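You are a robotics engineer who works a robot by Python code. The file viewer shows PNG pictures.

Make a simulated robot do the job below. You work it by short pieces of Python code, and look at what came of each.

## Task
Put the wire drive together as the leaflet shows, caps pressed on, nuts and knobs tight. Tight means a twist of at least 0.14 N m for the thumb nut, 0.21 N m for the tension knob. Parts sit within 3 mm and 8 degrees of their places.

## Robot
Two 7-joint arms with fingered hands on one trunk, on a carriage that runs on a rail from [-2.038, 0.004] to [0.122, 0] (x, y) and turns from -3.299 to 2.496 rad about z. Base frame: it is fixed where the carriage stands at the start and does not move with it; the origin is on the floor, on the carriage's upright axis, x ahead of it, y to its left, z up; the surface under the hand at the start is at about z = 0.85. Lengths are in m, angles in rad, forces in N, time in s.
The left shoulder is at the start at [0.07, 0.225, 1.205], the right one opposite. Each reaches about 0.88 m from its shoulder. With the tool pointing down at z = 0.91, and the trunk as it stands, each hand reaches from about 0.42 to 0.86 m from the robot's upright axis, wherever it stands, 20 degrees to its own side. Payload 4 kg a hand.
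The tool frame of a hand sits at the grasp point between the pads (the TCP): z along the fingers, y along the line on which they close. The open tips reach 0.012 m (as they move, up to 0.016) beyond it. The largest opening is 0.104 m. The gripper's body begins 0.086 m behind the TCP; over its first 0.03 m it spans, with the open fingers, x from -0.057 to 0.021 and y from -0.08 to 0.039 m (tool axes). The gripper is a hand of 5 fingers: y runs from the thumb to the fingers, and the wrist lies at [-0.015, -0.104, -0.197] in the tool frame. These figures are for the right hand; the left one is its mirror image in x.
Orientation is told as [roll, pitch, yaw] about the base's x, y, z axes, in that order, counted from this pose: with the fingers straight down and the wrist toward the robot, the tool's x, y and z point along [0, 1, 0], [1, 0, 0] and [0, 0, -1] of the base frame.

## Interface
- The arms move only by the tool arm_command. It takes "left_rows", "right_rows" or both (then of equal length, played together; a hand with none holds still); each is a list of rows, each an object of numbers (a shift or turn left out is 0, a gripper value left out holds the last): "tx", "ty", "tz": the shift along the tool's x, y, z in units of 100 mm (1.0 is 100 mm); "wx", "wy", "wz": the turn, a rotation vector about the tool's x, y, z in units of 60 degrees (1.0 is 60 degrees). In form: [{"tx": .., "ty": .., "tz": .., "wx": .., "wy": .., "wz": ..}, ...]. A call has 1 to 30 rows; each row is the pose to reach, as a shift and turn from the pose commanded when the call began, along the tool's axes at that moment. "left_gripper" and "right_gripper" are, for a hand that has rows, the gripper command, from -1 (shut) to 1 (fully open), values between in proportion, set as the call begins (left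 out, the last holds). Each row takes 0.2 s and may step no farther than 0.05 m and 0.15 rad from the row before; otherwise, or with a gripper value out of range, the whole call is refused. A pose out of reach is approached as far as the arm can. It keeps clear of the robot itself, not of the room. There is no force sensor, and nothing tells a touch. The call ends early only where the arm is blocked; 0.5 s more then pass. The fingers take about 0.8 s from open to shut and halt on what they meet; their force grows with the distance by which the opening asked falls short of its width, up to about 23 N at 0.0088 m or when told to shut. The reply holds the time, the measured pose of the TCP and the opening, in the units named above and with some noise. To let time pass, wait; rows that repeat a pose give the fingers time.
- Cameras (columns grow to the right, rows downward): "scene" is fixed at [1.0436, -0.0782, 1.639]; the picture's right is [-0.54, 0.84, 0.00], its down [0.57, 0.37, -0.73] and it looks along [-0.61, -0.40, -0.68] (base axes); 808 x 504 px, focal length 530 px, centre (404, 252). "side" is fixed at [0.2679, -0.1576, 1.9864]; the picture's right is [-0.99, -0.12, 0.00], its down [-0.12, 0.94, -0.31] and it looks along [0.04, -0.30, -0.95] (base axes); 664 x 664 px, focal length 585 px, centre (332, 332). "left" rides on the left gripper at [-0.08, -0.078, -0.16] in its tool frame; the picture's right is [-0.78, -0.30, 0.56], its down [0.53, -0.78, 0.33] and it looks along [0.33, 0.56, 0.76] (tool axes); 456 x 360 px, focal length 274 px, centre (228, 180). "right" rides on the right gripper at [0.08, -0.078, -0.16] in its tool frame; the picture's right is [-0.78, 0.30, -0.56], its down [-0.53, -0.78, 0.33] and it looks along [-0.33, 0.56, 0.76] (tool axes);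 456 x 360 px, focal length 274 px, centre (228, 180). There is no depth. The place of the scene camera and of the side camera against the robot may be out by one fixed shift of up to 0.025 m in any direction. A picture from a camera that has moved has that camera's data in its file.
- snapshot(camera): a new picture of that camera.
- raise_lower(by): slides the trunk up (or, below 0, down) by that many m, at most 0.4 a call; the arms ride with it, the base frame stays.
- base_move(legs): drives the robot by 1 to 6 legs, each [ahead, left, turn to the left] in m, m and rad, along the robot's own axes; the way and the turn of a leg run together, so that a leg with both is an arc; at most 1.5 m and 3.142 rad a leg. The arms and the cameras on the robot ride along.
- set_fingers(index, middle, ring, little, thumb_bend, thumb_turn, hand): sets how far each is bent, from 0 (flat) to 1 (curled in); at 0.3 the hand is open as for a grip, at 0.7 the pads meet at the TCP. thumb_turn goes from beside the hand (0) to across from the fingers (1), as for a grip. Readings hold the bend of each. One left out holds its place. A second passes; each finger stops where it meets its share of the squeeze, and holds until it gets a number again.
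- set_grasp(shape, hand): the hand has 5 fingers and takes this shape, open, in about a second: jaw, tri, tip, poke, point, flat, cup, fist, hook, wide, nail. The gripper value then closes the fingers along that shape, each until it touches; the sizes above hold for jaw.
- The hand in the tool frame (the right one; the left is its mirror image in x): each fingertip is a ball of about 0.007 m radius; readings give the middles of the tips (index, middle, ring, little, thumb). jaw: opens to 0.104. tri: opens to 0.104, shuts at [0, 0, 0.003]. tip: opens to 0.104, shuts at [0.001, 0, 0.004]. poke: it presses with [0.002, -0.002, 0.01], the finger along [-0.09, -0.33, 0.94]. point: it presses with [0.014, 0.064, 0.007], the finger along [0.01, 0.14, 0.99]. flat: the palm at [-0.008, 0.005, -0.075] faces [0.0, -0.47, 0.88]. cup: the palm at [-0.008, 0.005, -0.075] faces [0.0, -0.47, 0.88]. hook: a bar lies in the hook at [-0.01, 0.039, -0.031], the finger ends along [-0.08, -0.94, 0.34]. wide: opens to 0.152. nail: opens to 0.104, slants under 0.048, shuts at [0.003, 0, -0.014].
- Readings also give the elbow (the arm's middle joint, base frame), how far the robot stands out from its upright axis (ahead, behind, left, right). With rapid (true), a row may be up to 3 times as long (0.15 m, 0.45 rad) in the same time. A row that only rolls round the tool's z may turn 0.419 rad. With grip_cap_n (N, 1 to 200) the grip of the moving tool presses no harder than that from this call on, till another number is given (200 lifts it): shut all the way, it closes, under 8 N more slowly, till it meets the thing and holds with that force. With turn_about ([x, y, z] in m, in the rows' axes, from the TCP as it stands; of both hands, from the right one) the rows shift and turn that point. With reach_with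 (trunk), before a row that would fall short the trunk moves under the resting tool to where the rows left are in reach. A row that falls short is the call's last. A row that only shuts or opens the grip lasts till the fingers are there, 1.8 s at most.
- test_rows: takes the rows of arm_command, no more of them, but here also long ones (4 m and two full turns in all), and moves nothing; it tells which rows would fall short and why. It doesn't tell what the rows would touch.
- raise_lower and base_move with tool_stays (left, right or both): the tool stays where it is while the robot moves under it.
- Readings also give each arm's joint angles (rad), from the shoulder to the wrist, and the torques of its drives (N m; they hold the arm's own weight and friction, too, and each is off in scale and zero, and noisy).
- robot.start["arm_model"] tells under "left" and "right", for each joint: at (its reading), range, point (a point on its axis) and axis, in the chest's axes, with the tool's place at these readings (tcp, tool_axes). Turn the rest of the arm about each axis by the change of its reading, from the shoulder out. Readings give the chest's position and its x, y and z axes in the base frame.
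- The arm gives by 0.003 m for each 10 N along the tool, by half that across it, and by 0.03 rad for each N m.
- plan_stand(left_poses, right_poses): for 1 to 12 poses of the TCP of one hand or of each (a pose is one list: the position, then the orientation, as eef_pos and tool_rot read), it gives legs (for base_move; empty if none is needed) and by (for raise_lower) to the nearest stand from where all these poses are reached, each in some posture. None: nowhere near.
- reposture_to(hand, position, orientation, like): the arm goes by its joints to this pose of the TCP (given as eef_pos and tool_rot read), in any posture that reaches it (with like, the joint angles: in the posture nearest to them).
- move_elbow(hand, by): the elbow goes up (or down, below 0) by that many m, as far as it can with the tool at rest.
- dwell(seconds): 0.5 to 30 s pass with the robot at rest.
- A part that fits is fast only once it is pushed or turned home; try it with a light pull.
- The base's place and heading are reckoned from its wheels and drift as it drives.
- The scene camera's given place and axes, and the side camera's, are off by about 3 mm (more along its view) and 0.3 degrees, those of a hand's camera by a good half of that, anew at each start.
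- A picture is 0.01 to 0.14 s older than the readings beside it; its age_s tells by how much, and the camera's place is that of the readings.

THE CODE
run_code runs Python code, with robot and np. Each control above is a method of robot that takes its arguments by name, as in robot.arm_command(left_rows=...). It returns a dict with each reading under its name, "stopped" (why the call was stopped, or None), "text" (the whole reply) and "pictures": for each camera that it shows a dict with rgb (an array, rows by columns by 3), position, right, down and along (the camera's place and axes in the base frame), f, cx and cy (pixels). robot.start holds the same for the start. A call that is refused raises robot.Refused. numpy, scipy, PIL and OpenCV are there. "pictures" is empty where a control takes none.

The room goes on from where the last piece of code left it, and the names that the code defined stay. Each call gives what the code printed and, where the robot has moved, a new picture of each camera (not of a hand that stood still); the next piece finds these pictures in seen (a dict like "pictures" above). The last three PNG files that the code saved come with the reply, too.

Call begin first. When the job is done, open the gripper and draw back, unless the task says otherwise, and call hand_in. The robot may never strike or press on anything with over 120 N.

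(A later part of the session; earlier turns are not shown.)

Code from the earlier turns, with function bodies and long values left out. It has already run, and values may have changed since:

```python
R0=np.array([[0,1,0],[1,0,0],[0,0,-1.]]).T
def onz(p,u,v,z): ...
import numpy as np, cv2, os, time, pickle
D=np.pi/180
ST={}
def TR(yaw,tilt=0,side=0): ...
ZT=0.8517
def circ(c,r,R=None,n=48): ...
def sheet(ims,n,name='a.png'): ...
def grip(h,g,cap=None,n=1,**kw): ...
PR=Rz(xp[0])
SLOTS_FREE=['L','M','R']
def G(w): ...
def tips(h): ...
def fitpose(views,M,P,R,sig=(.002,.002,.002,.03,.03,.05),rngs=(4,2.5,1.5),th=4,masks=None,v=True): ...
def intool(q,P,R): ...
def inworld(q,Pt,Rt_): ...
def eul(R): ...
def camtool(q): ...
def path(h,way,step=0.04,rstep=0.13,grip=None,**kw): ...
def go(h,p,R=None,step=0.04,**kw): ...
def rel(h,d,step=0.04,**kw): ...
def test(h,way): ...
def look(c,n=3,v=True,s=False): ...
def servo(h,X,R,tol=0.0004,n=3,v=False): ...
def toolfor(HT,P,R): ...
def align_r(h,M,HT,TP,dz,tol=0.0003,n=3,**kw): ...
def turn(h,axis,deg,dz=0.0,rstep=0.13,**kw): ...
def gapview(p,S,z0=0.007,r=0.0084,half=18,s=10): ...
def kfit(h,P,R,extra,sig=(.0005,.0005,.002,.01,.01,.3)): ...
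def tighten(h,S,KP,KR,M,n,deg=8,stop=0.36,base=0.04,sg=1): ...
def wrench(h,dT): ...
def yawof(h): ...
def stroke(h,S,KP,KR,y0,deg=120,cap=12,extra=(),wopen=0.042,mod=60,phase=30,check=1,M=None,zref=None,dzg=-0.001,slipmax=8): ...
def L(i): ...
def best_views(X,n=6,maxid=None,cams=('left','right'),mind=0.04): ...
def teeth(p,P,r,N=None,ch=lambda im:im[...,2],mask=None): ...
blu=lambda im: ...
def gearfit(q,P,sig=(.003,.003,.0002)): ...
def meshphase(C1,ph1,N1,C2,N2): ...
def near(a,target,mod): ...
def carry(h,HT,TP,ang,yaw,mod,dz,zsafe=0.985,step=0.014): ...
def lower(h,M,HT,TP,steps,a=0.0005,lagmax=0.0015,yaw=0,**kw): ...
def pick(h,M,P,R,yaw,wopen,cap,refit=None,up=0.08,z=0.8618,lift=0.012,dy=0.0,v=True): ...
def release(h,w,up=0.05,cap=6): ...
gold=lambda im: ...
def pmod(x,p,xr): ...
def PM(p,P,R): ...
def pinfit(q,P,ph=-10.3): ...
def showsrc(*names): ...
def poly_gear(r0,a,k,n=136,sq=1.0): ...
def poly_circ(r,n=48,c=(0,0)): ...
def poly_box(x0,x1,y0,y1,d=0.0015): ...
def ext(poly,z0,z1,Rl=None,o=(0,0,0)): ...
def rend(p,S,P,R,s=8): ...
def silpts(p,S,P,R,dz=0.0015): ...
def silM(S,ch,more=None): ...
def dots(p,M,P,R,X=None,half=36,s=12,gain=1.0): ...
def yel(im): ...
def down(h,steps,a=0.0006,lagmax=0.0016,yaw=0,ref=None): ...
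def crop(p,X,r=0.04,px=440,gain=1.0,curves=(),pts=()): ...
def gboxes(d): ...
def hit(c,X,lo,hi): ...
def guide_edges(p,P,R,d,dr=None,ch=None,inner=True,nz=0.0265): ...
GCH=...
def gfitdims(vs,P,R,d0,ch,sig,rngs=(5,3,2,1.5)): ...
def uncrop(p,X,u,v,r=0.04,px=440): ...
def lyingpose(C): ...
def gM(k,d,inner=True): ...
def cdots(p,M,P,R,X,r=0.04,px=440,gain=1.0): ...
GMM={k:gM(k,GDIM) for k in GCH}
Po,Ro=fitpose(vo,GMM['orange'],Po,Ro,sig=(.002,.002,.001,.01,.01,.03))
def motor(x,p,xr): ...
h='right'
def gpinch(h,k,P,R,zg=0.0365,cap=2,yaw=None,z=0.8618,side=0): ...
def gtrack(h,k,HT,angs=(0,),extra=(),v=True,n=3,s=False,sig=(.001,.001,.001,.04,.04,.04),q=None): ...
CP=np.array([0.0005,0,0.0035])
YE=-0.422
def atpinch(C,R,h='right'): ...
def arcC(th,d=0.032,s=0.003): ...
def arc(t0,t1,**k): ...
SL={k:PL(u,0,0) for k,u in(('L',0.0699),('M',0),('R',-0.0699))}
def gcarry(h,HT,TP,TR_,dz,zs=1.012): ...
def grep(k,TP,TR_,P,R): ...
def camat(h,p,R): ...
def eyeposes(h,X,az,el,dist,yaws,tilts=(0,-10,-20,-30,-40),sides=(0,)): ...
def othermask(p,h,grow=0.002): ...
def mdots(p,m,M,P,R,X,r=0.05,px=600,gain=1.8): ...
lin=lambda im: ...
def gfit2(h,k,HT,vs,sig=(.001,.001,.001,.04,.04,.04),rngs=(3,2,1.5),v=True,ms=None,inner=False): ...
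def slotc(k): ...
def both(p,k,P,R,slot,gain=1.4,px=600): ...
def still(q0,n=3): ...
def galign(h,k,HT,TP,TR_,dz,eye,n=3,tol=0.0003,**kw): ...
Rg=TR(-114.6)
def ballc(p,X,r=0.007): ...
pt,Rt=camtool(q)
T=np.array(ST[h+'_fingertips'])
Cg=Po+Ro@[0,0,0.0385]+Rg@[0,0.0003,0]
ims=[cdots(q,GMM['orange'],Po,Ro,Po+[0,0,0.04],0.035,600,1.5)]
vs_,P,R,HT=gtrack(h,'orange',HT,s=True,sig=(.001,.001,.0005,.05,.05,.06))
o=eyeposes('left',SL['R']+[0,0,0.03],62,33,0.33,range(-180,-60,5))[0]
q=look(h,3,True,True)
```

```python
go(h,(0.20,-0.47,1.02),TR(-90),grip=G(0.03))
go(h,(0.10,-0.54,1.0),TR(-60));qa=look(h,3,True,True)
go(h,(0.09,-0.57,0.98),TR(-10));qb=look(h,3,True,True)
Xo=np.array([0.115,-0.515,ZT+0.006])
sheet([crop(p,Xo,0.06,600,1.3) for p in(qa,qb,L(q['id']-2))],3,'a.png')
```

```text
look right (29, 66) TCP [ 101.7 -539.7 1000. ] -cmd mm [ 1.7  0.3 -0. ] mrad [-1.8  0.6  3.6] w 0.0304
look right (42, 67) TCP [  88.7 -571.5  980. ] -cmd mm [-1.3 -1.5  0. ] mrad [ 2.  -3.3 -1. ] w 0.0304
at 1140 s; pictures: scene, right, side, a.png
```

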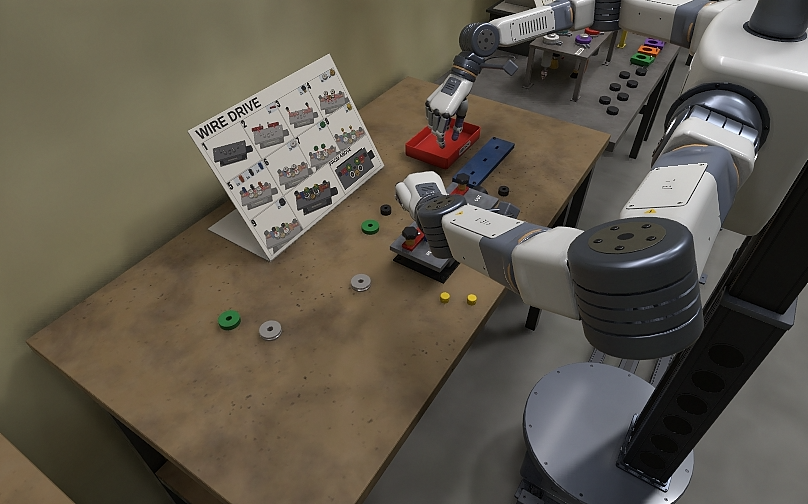

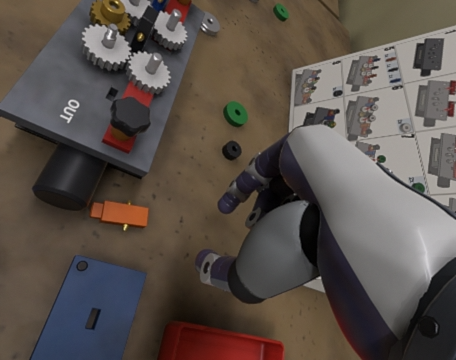

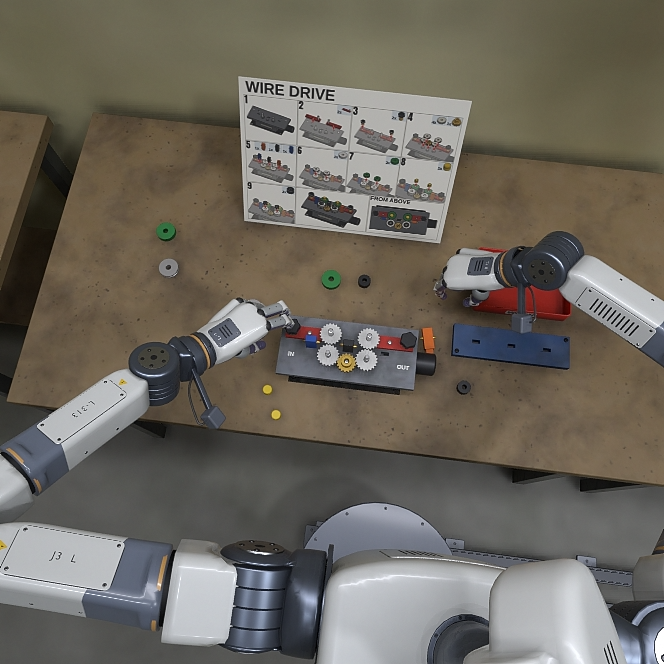

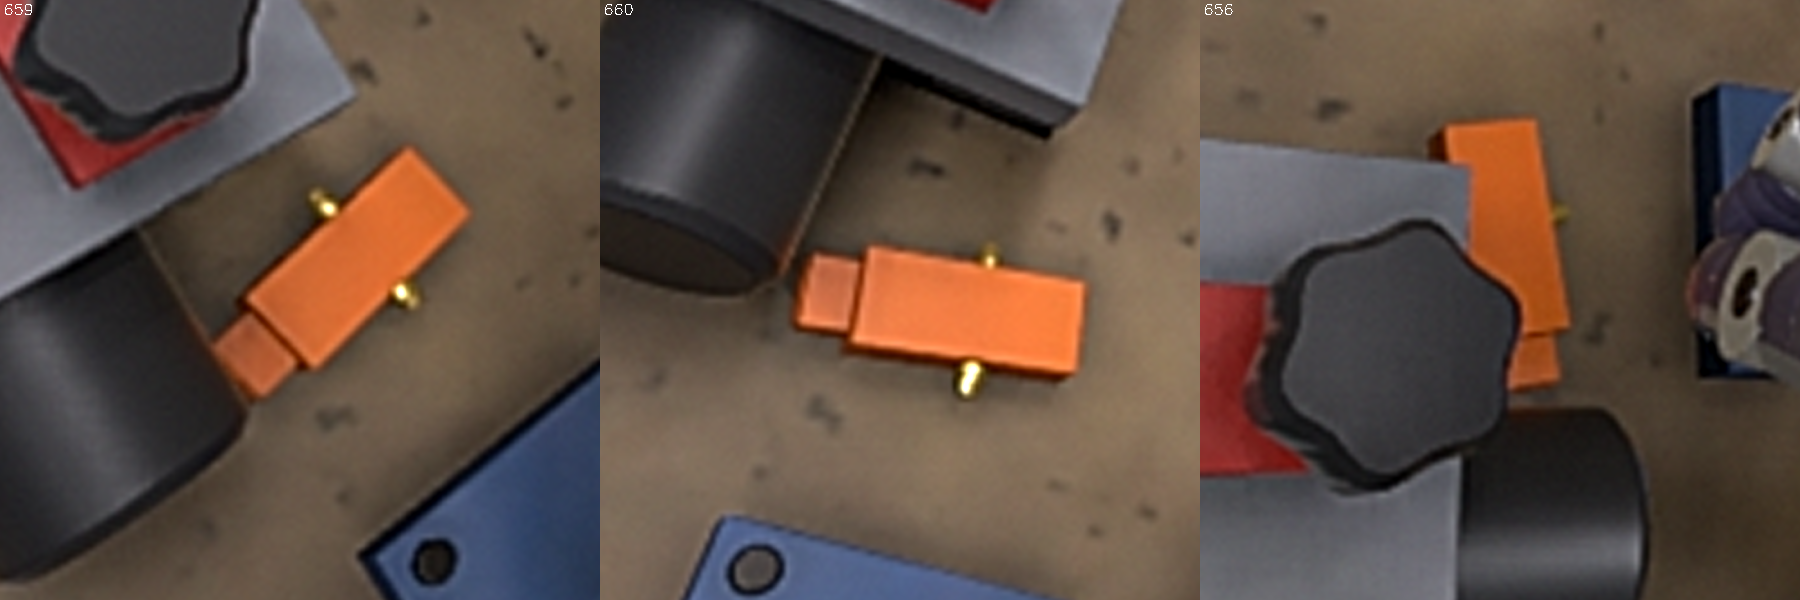

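```python
C4=[onz(qb,*uncrop(qb,Xo,u,v,0.06,600),ZT+0.0116) for u,v in((269,247),(251,343),(478,375),(486,282))];print(np.round(C4,4))
Po,Ro=lyingpose(C4);Po[2]=ZT+0.0058
Po,Ro=fitpose([qa,qb],GMM['orange'],Po,Ro,sig=(.002,.002,.0002,.002,.002,.03));yo=np.arctan2(Ro[1,0],Ro[0,0])/D;XO=Po+Ro@[0,0,0.036];print(Po,XO,yo)
yo=near(yo,0,180);Rg=TR(yo,0,20);print(Rg[:,0],Ro[:,2])
print(test(h,[(atpinch(XO+[0,-0.01,0.1],Rg),Rg),(atpinch(XO,Rg),Rg)]))
sheet([cdots(p,GMM['orange'],Po,Ro,Xo,0.05,600,1.3) for p in(qa,qb)],2,'a.png')
```

```text
[[ 0.1212 -0.5053  0.8633]
 [ 0.1023 -0.509   0.8633]
 [ 0.1105 -0.5523  0.8633]
 [ 0.13   -0.5479  0.8633]]
 fit n 318 med px 0.21 d mm [ 0.36 -0.28  0.82] deg [-0.1 -0.4 -0.2] sd [0.04 0.03 0.11] [0.1 0.1 0.1]
[ 0.1121 -0.5074  0.8583] [ 0.119  -0.5428  0.8584] 10.994437874816883
[-0.1792  0.9224  0.342 ] [ 0.1907 -0.9816  0.0024]
every row is in reach
right fingertips at the last pose, as now bent (base frame): [[0.139, -0.537, 0.857], [0.119, -0.567, 0.904], [0.12, -0.586, 0.905], [0.121, -0.599, 0.907], [0.096, -0.546, 0.858]]
at 1140 s; pictures: scene, side, a.png
```

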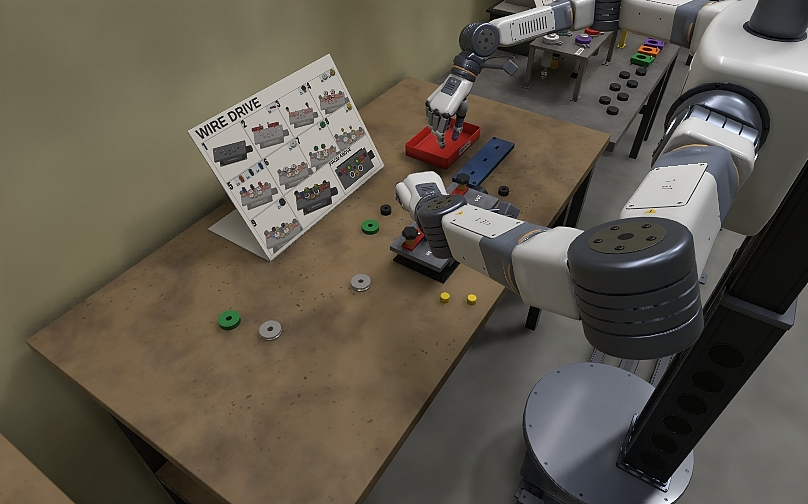

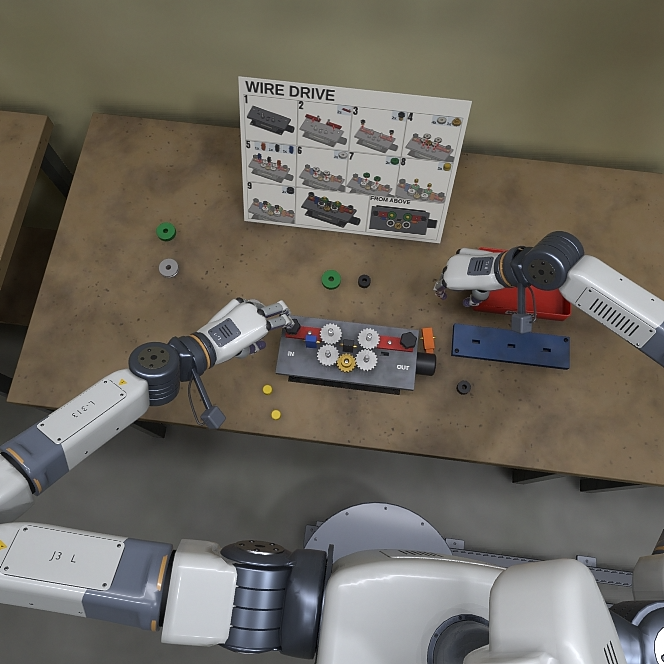

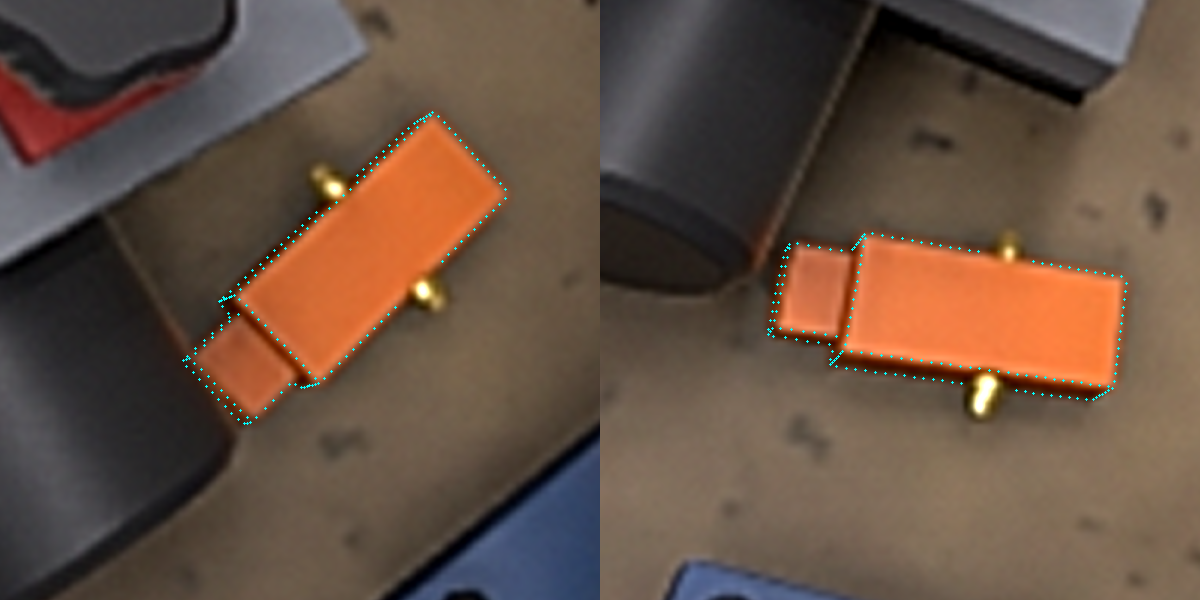

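```python
go(h,atpinch(XO+[0,-0.012,0.10],Rg),Rg,grip=G(0.031));go(h,atpinch(XO+[0,-0.008,0.03],Rg),Rg,0.012)
q=look(h,3,True,True)
Po,Ro=fitpose([q],GMM['orange'],np.r_[Po[:2],ZT+0.0058],Ro,sig=(.002,.002,.0001,.002,.002,.03))
go(h,atpinch(XO+[0,-0.003,0.015],Rg),Rg,0.008)
q=gpinch(h,'orange',Po,Ro,zg=0.036,cap=3,yaw=yo,side=20,z=0.862)
P,R=fitpose(q,GMM['orange'],Po,Ro,sig=(.002,.002,.0002,.01,.01,.08));HT=intool(q,P,R);print('pinch in guide',np.round(HT[1].T@(CP-HT[0])*1e3,1))
ims=[cdots(q,GMM['orange'],P,R,P+R@[0,0,0.02],0.05,700,1.3)]
rel(h,[0,-0.001,0.004],0.002);rel(h,[-0.002,-0.010,0.008],0.002)
vs_,P,R,HT=gtrack(h,'orange',HT,(0,-5),s=True);print([tips(h)[i] for i in(0,4)])
ims.append(cdots(vs_[0],GMM['orange'],P,R,P+R@[0,0,0.02],0.05,700,1.3));sheet(ims,2,'a.png')
```

```text
look right (30, 6) TCP [ 118.4 -550.5  890.5] -cmd mm [-0.9  1.8 -1. ] mrad [ 3.7 -0.7 -5.3] w 0.0321
 fit n 116 med px 0.25 d mm [ 0.12 -0.02  0.13] deg [-0.  -0.2 -0.3] sd [0.05 0.07 0.1 ] [0.1 0.1 0.1]
look right (20, 0) TCP [ 119.2 -545.9  862.9] -cmd mm [-0.  -1.4  1.5] mrad [-10.    2.4   3.3] w 0.0324
look right (26, 0) TCP [ 119.7 -545.9  862.8] -cmd mm [ 0.5 -2.9  2.4] mrad [-12.9   4.5   3.7] w 0.0326
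[[1.7, 11.9, 4.3], [1.5, -18.7, 3.0]] 0.0166
look right (24, 0) TCP [ 119.7 -545.6  862.5] -cmd mm [ 0.4 -2.6  2.1] mrad [-12.3   2.7   3.5] w 0.0166
 fit n 92 med px 0.17 d mm [-1.67  0.39  0.34] deg [-0.6 -0.8 -1. ] sd [0.08 0.07 0.19] [0.5 0.3 0.2]
pinch in guide [ 2.5  0.7 37.9]
orange base [ 107.1 -518.2  867.6] axis [ 0.183 -0.982  0.037] in-tool pitch 68.3 pinch [ 2.9 -0.9 36.7] n 89 med 0.11 tcp-cmd [0. 0. 0.] w 0.0175
[[1.7, 11.9, 4.3], [-0.1, -18.4, 3.3]]
at 1149 s; pictures: scene, right, side, a.png
```

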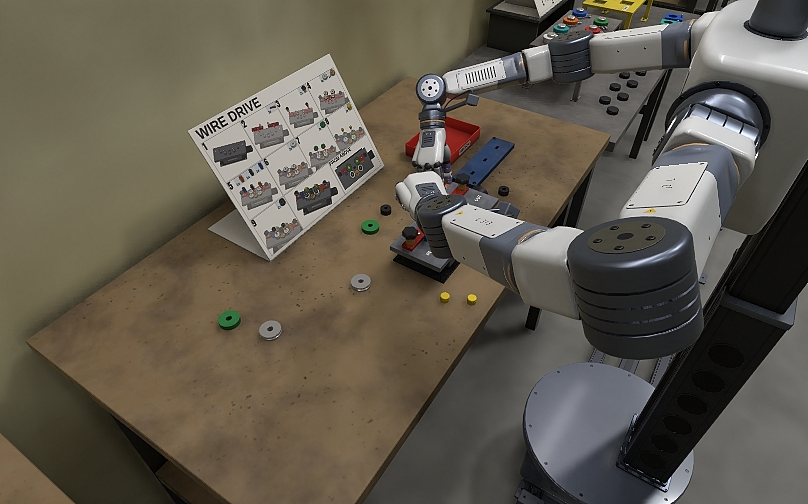

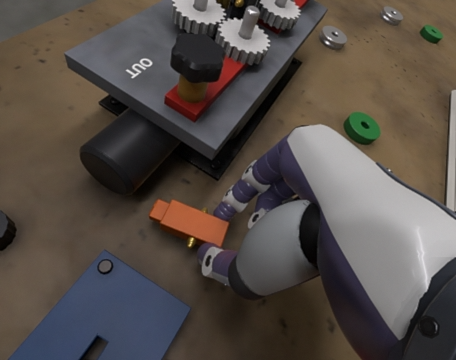

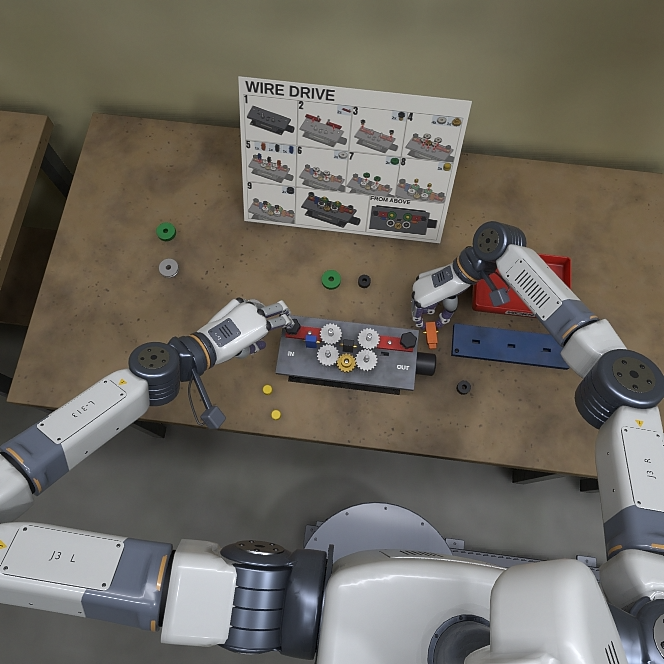

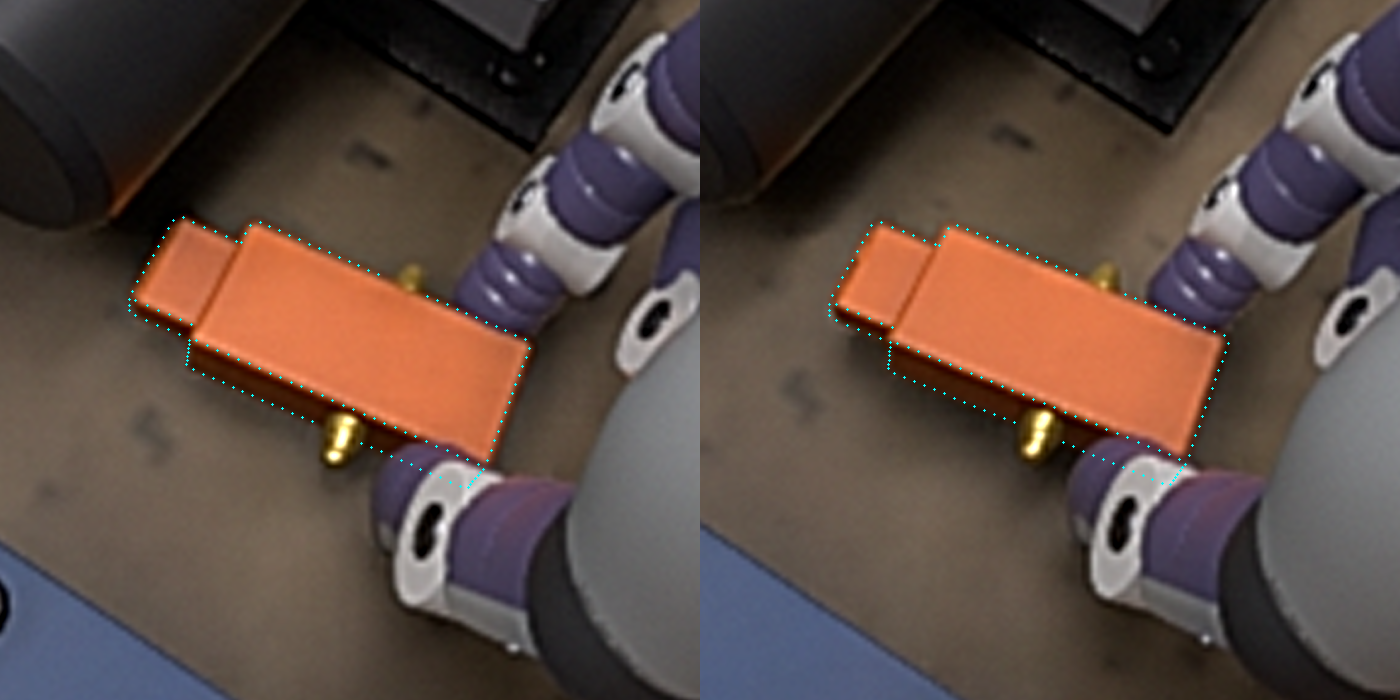

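```python
def holding(h,lo=0.024):
    T=np.array(ST[h+'_fingertips']);d=T[0][1]-T[4][1]
    if d<lo: raise RuntimeError('lost the part: tips %.1f mm apart'%(d*1e3))
path(h,[(atpinch((0.105,-0.565,0.895),Rg),Rg,0.005),(atpinch((0.08,-0.56,0.94),Rg),Rg,0.008)]);holding(h)
path(h,[(atpinch((0.07,-0.43,0.94),TR(-90)),TR(-90),0.008),(atpinch((0.085,YE,0.905),TR(-90)),TR(-90),0.006)],rstep=0.07);holding(h)
vs_,P,R,HT=gtrack(h,'orange',HT,(0,-5),s=True)
go(h,atpinch((0.107,YE,0.906),TR(-90)),TR(-90),0.005)
arc(20,60,s=0.004,d=0.033);holding(h)
vs_,P,R,H2=gtrack(h,'orange',HT,(-30,-35,-40));print([tips(h)[i] for i in(0,4)])
ims=[cdots(vs_[0],GMM['orange'],P,R,P+R@[0,0,0.02],0.05,600,1.5)]
off=(H2[1].T@(CP-H2[0]))[1]
if off<0.0048:
    HT=H2;arc(60,92,s=0.0035,d=0.033);holding(h)
    rel(h,[-0.012,0,0.003],0.003);rel(h,[-0.01,0.02,0.02],0.005)
    vs_,P,R,H2=gtrack(h,'orange',HT,(-22,-28,-33));print([tips(h)[i] for i in(0,4)])
    ims+=[cdots(p,GMM['orange'],P,R,P+R@[0,0,0.02],0.05,600,1.5) for p in vs_]
sheet(ims,2,'a.png')
```

```text
orange base [ 119.9 -420.3  892.3] axis [-0.907  0.026  0.42 ] in-tool pitch 65.2 pinch [ 2.9 -1.3 36.7] n 91 med 0.15 tcp-cmd [0. 0. 0.] w 0.0175
orange base [ 138.  -419.4  896. ] axis [-0.494 -0.     0.869] in-tool pitch 29.6 pinch [ 2.4  1.5 36.5] n 61 med 0.20 tcp-cmd [-0.5  0.2  0.1] w 0.0175
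[[1.7, 11.9, 4.3], [-0.1, -18.4, 3.3]]
orange base [ 118.7 -398.8  920.9] axis [-0.12  -0.025  0.992] in-tool pitch 6.7 pinch [ 1.9  3.5 37.3] n 61 med 0.17 tcp-cmd [0.2 0.3 0.4] w 0.0175
[[1.7, 11.9, 4.3], [-0.1, -18.4, 3.3]]
at 1169 s; pictures: scene, right, side, a.png
```

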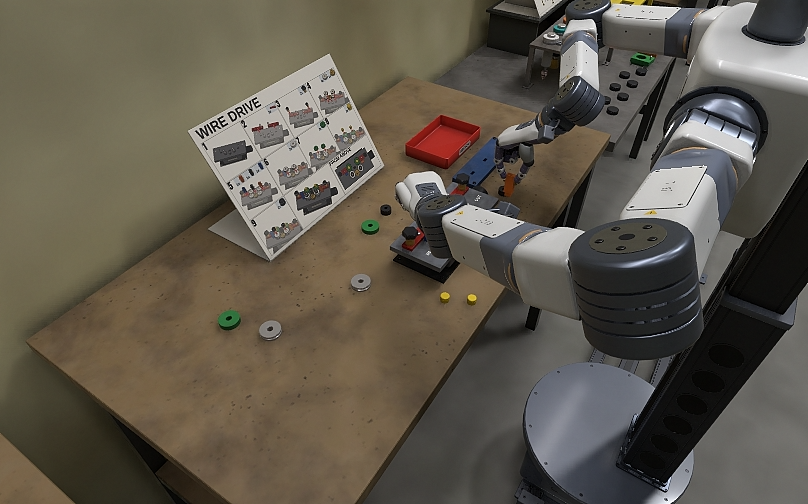

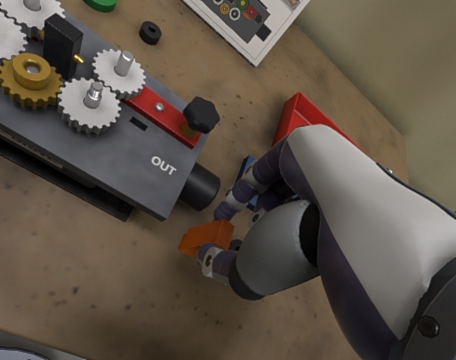

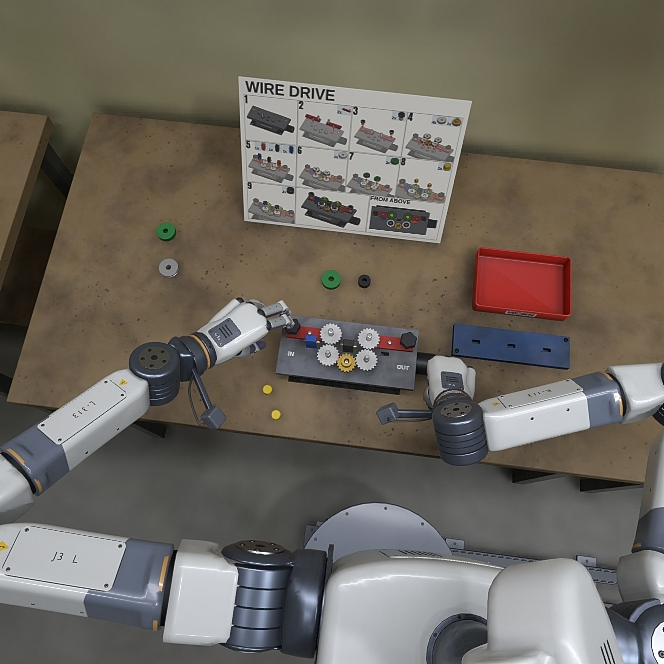

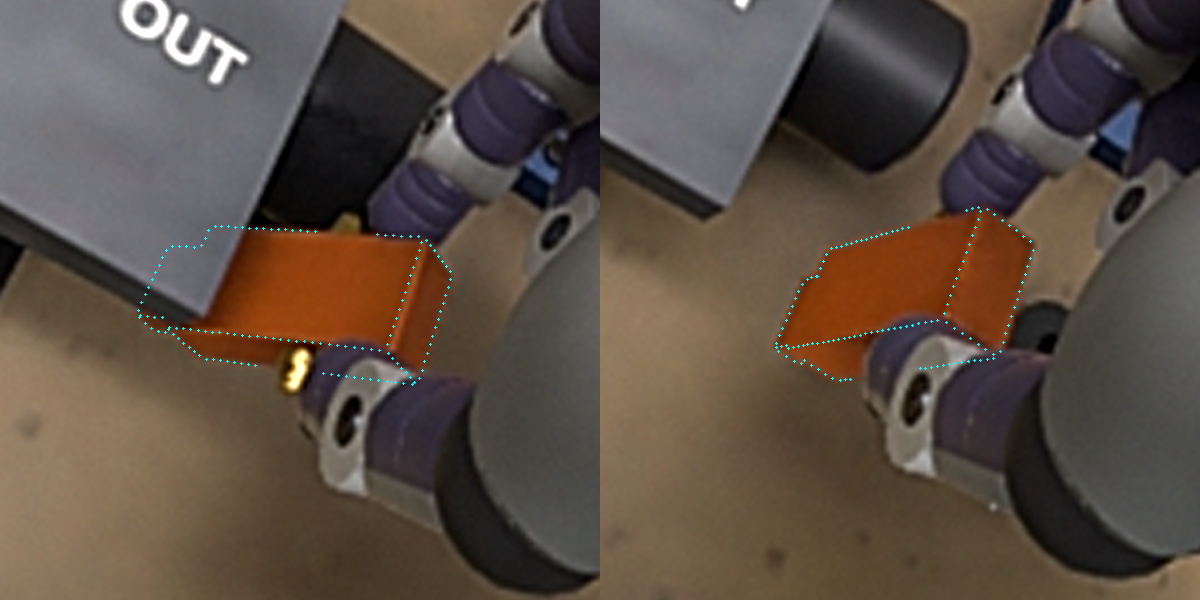

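```python
HT=H2;grip(h,-1,cap=5,n=2);holding(h)
gcarry(h,HT,SL['R'],PR,0.0103+0.02,zs=1.016);holding(h)
SLOTS_FREE[:]=['R']
go('left',(0.33,-0.45,1.025),TR(-125,-20));qa=look('left',3,True,True)
go('left',(0.33,-0.485,1.02),TR(-145,-24));qb=look('left',3,True,True)
q=look(h,3,True,True)
for V_ in([q,qa],[q,qb],[q,qa,qb]):
    P,R,H2,ms=gfit2(h,'orange',HT,V_);grep('orange',SL['R'],PR,P,R)
sheet([both(p,'orange',P,R,'R') for p in(q,qa,qb)],3,'a.png')
```

```text
look left (10, 65) TCP [ 330.8 -449.1 1025.9] -cmd mm [0.8 0.9 0.9] mrad [ 0.9  0.7 -0.8] w 0.0459
look left (18, 62) TCP [ 329.8 -486.6 1020.4] -cmd mm [-0.2 -1.6  0.4] mrad [1.7 2.6 4.8] w 0.0459
look right (29, 49) TCP [ 203.9 -468.3  984.9] -cmd mm [ 0.1 -0.9 -0. ] mrad [ 5.5 -5.4 -7.3] w 0.0175
orange pinch [ 2.6  3.5 36.9] bias px [ 0.33 -0.65] n 78 med 0.13 tcp-cmd [0. 0. 0.] [(29, 49), (10, 65)]
   tab end - target mm [-0.66 -0.34 20.3 ] deg [0.7 0.2 1.1]
orange pinch [ 2.   3.3 36.8] bias px [-0.39 -0.31] n 76 med 0.15 tcp-cmd [0. 0. 0.] [(29, 49), (18, 62)]
   tab end - target mm [-0.23  0.46 20.45] deg [1.3 0.3 0. ]
orange pinch [ 2.   3.3 36.9] bias px [-0.4  -0.49] n 113 med 0.19 tcp-cmd [0. 0. 0.] [(29, 49), (10, 65), (18, 62)]
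   tab end - target mm [-0.13  0.44 20.36] deg [1.4 0.2 0.3]
at 1179 s; pictures: scene, right, left, side, a.png
```

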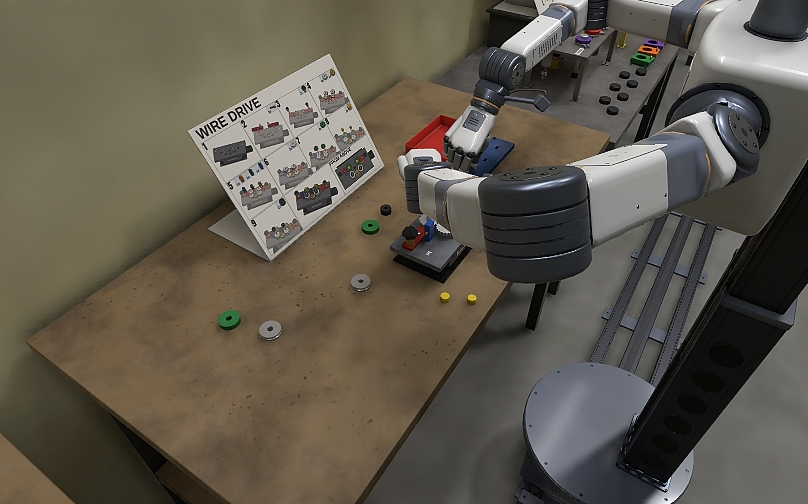

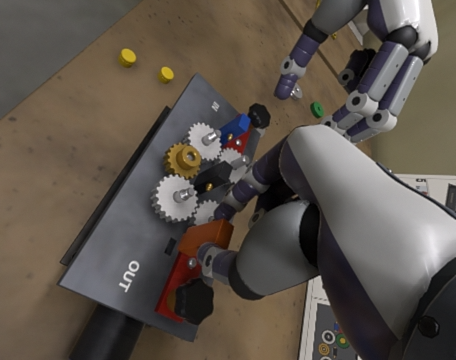

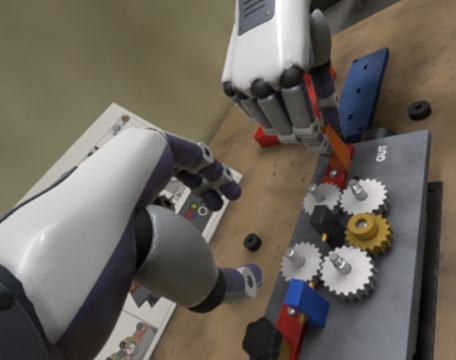

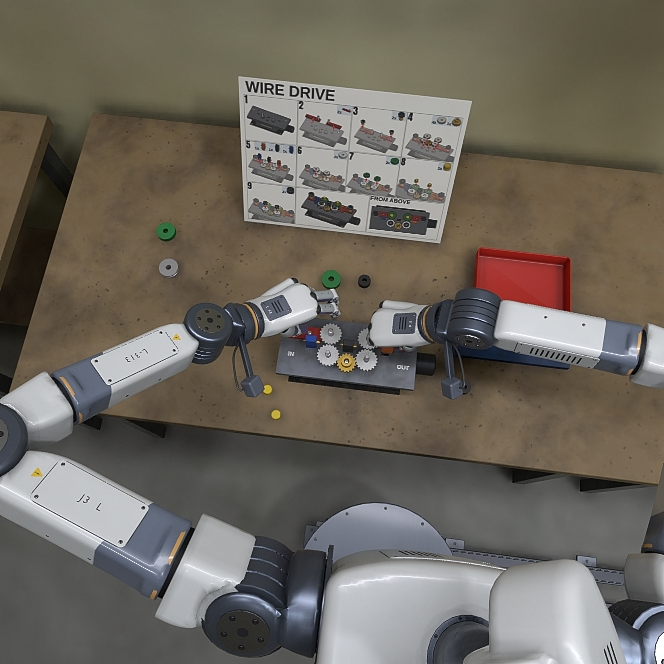

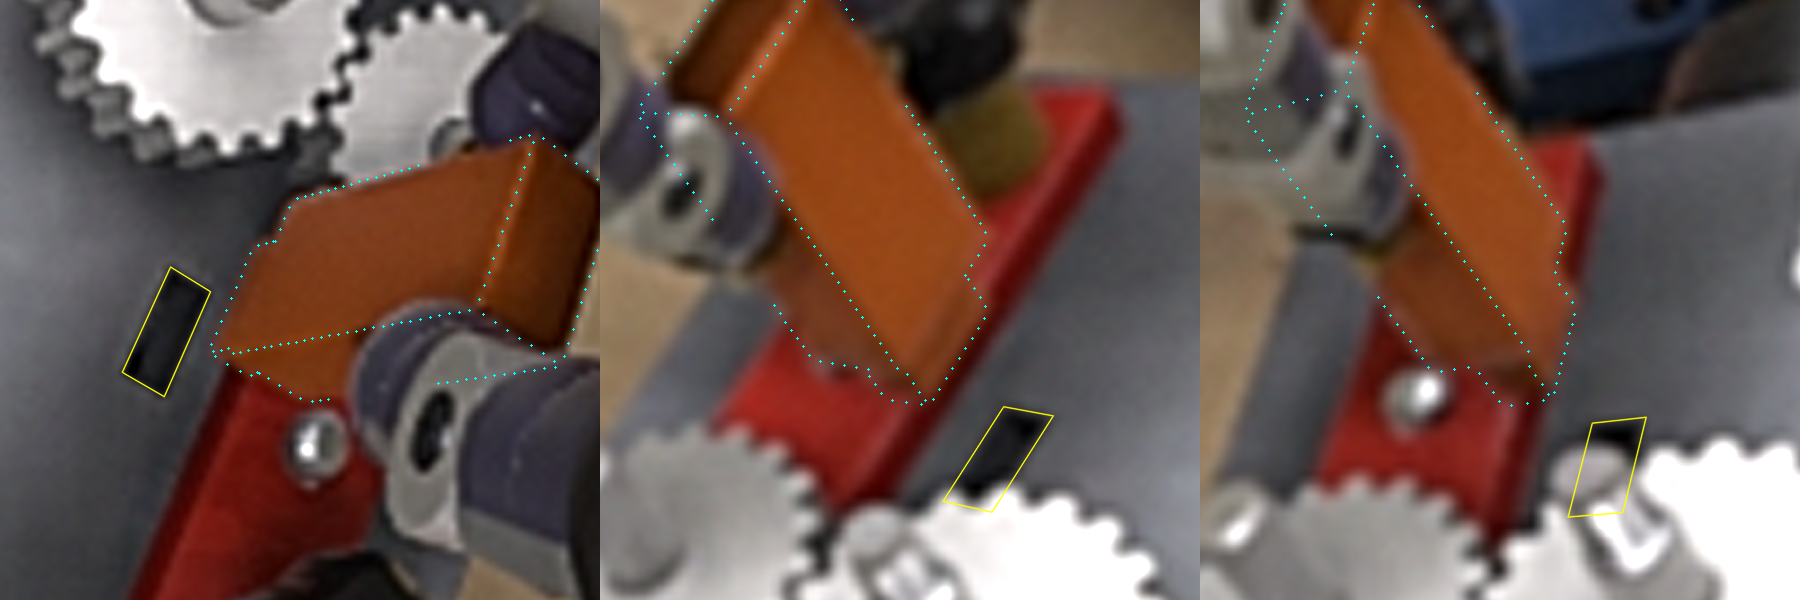

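```python
GCH['orange']=lambda im:1.5*(im[...,1]-im[...,2])+0.3*(im[...,0]-im[...,2])
for V_ in([q,qa],[q,qb],[q,qa,qb]):
    P,R,H2,ms=gfit2(h,'orange',HT,V_);grep('orange',SL['R'],PR,P,R)
HT=H2
go('left',(0.33,-0.44,1.025),TR(-120,-20));qa=look('left',3,True,True)
SLOTS_FREE[:]=[]
go(h,*toolfor(HT,SL['R']+[0,0,0.0103+0.004],PR),0.004);holding(h)
vs_,P,R,HT,ms=galign(h,'orange',HT,SL['R'],PR,0.0025,qa,n=2,tol=0.0004)
sheet([both(p,'orange',P,R,'R',px=800) for p in vs_],2,'a.png')
```

```text
orange pinch [ 2.7  3.3 36.6] bias px [-0.23 -0.13] n 90 med 0.28 tcp-cmd [0. 0. 0.] [(29, 49), (10, 65)]
   tab end - target mm [-0.53  0.75 20.58] deg [ 1.9 -0.   2.9]
orange pinch [ 3.5  2.6 35.8] bias px [-0.08 -0.08] n 95 med 0.18 tcp-cmd [0. 0. 0.] [(29, 49), (18, 62)]
   tab end - target mm [-0.43  0.68 21.4 ] deg [ 0.9 -1.1  2.4]
orange pinch [ 2.7  3.  36.3] bias px [-0.17 -0.23] n 139 med 0.28 tcp-cmd [0. 0. 0.] [(29, 49), (10, 65), (18, 62)]
   tab end - target mm [-0.44  0.69 20.9 ] deg [ 1.3 -0.3 -0.4]
look left (11, 63) TCP [ 330.8 -439.1 1024.7] -cmd mm [ 0.8  0.9 -0.3] mrad [-4.   0.4  1.1] w 0.0459
orange pinch [ 3.   1.9 36.3] bias px [-0.44 -0.83] n 90 med 0.20 tcp-cmd [0. 0. 0.] [(21, 25), (11, 63)]
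   tab end - target mm [-0.38 -0.83  4.06] deg [-1.1  0.2  1.1]
orange pinch [ 2.7  1.9 36.4] bias px [-0.44 -0.9 ] n 89 med 0.16 tcp-cmd [0. 0. 0.] [(22, 25), (11, 63)]
   tab end - target mm [-0.36  0.5   2.81] deg [-0.6  0.5  0.2]
orange pinch [ 2.9  2.  36.2] bias px [-0.42 -0.94] n 88 med 0.16 tcp-cmd [0. 0. 0.] [(22, 26), (11, 63)]
   tab end - target mm [ 0.15 -0.42  2.95] deg [-0.1 -0.2  0.2]
at 1183 s; pictures: scene, right, left, side, a.png
```

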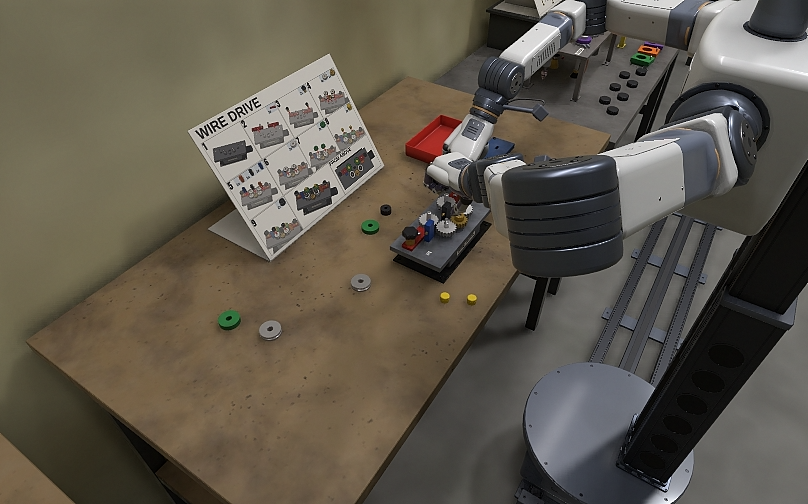

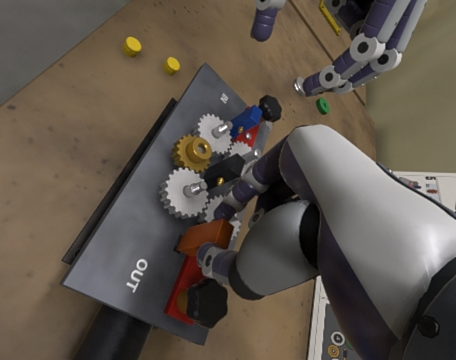

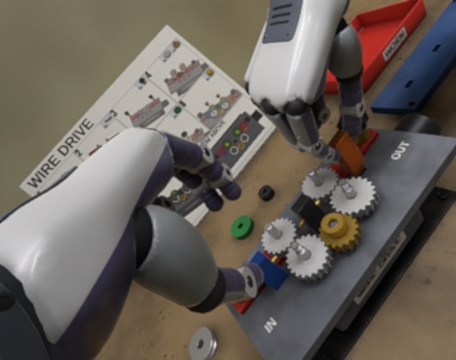

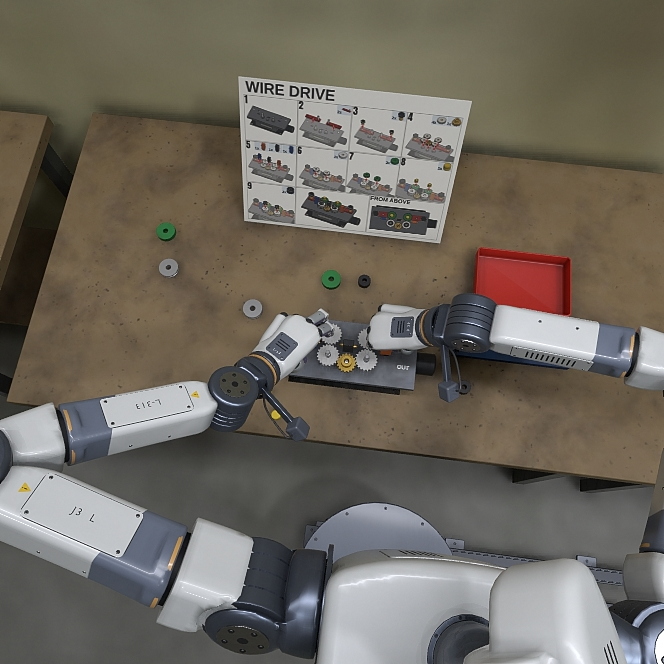

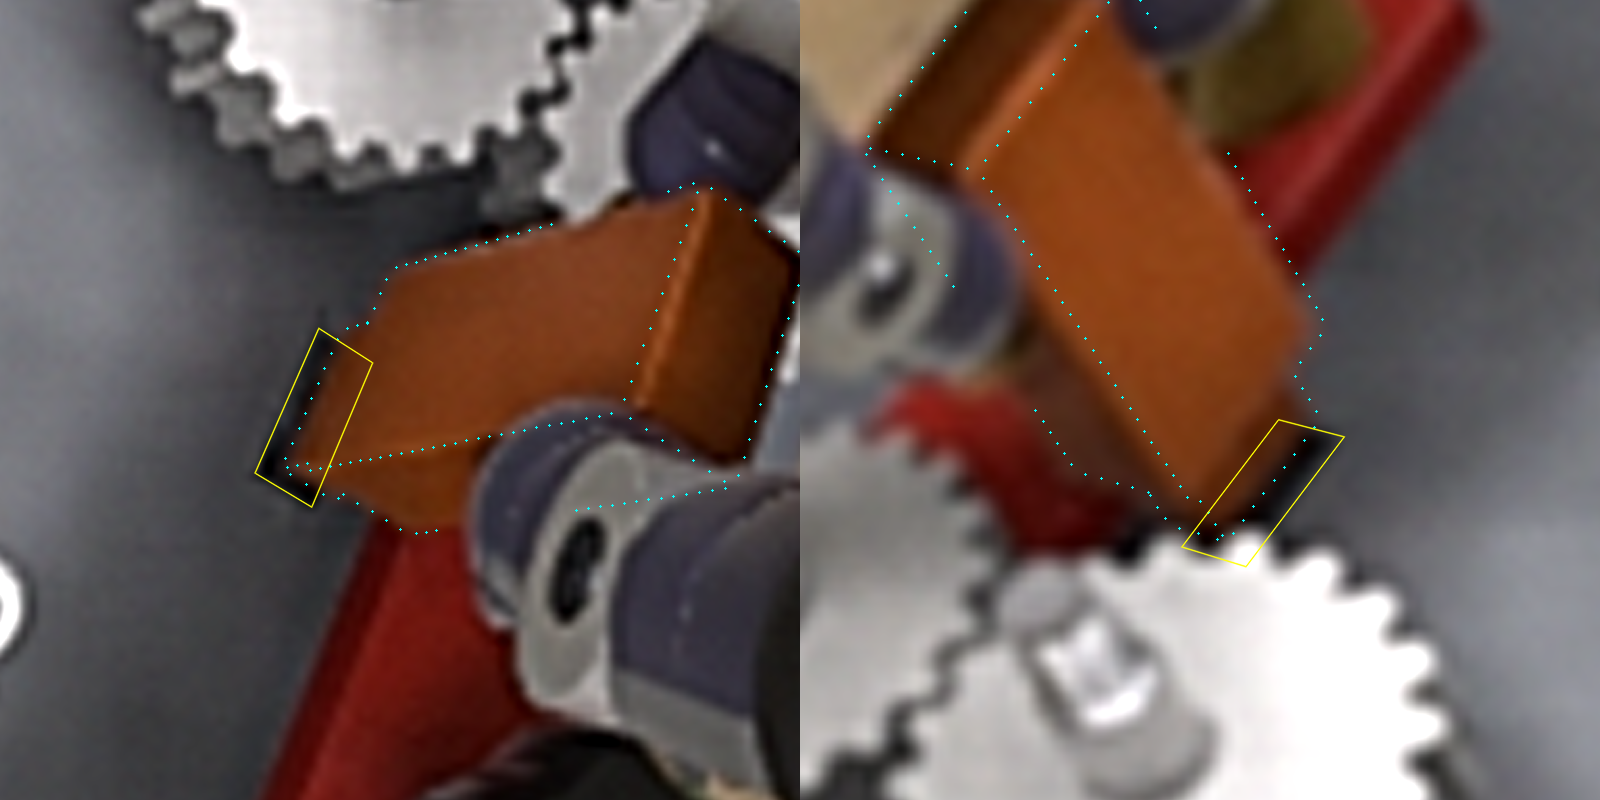

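```python
rel(h,[0,0.0005,-0.0008])
ql=down(h,[0.0015,0.0015,0.002],a=0.0007,lagmax=0.0011,ref=(HT,SL['R']));holding(h)
qs=still(qa)
P,R,H2,ms=gfit2(h,'orange',HT,[ql,qs],sig=(.001,.001,.001,.04,.03,.03));grep('orange',SL['R'],PR,P,R)
sheet([both(p,'orange',*inworld(ql,*HT),'R',px=800) for p in(ql,qs)],2,'a.png')
```

```text
tcp-cmd [ 0.3  0.9 -0.2] part-target [ 0.5  0.9 10.6] (22, 24) 0.0175
tcp-cmd [0.4 1.  0.3] part-target [0.6 1.  9.6] (22, 24) 0.0175
tcp-cmd [-0.8  0.3 -0.3] part-target [-0.6  0.3  7. ] (19, 22) 0.0175
orange pinch [ 2.8  1.8 36.2] bias px [-0.27 -0.32] n 83 med 0.24 tcp-cmd [-0.8  0.3 -0.3] [(19, 22), (11, 63)]
   tab end - target mm [ 0.09 -1.24 -3.13] deg [-2.3 -0.9  1.8]
at 1187 s; pictures: scene, right, side, a.png
```

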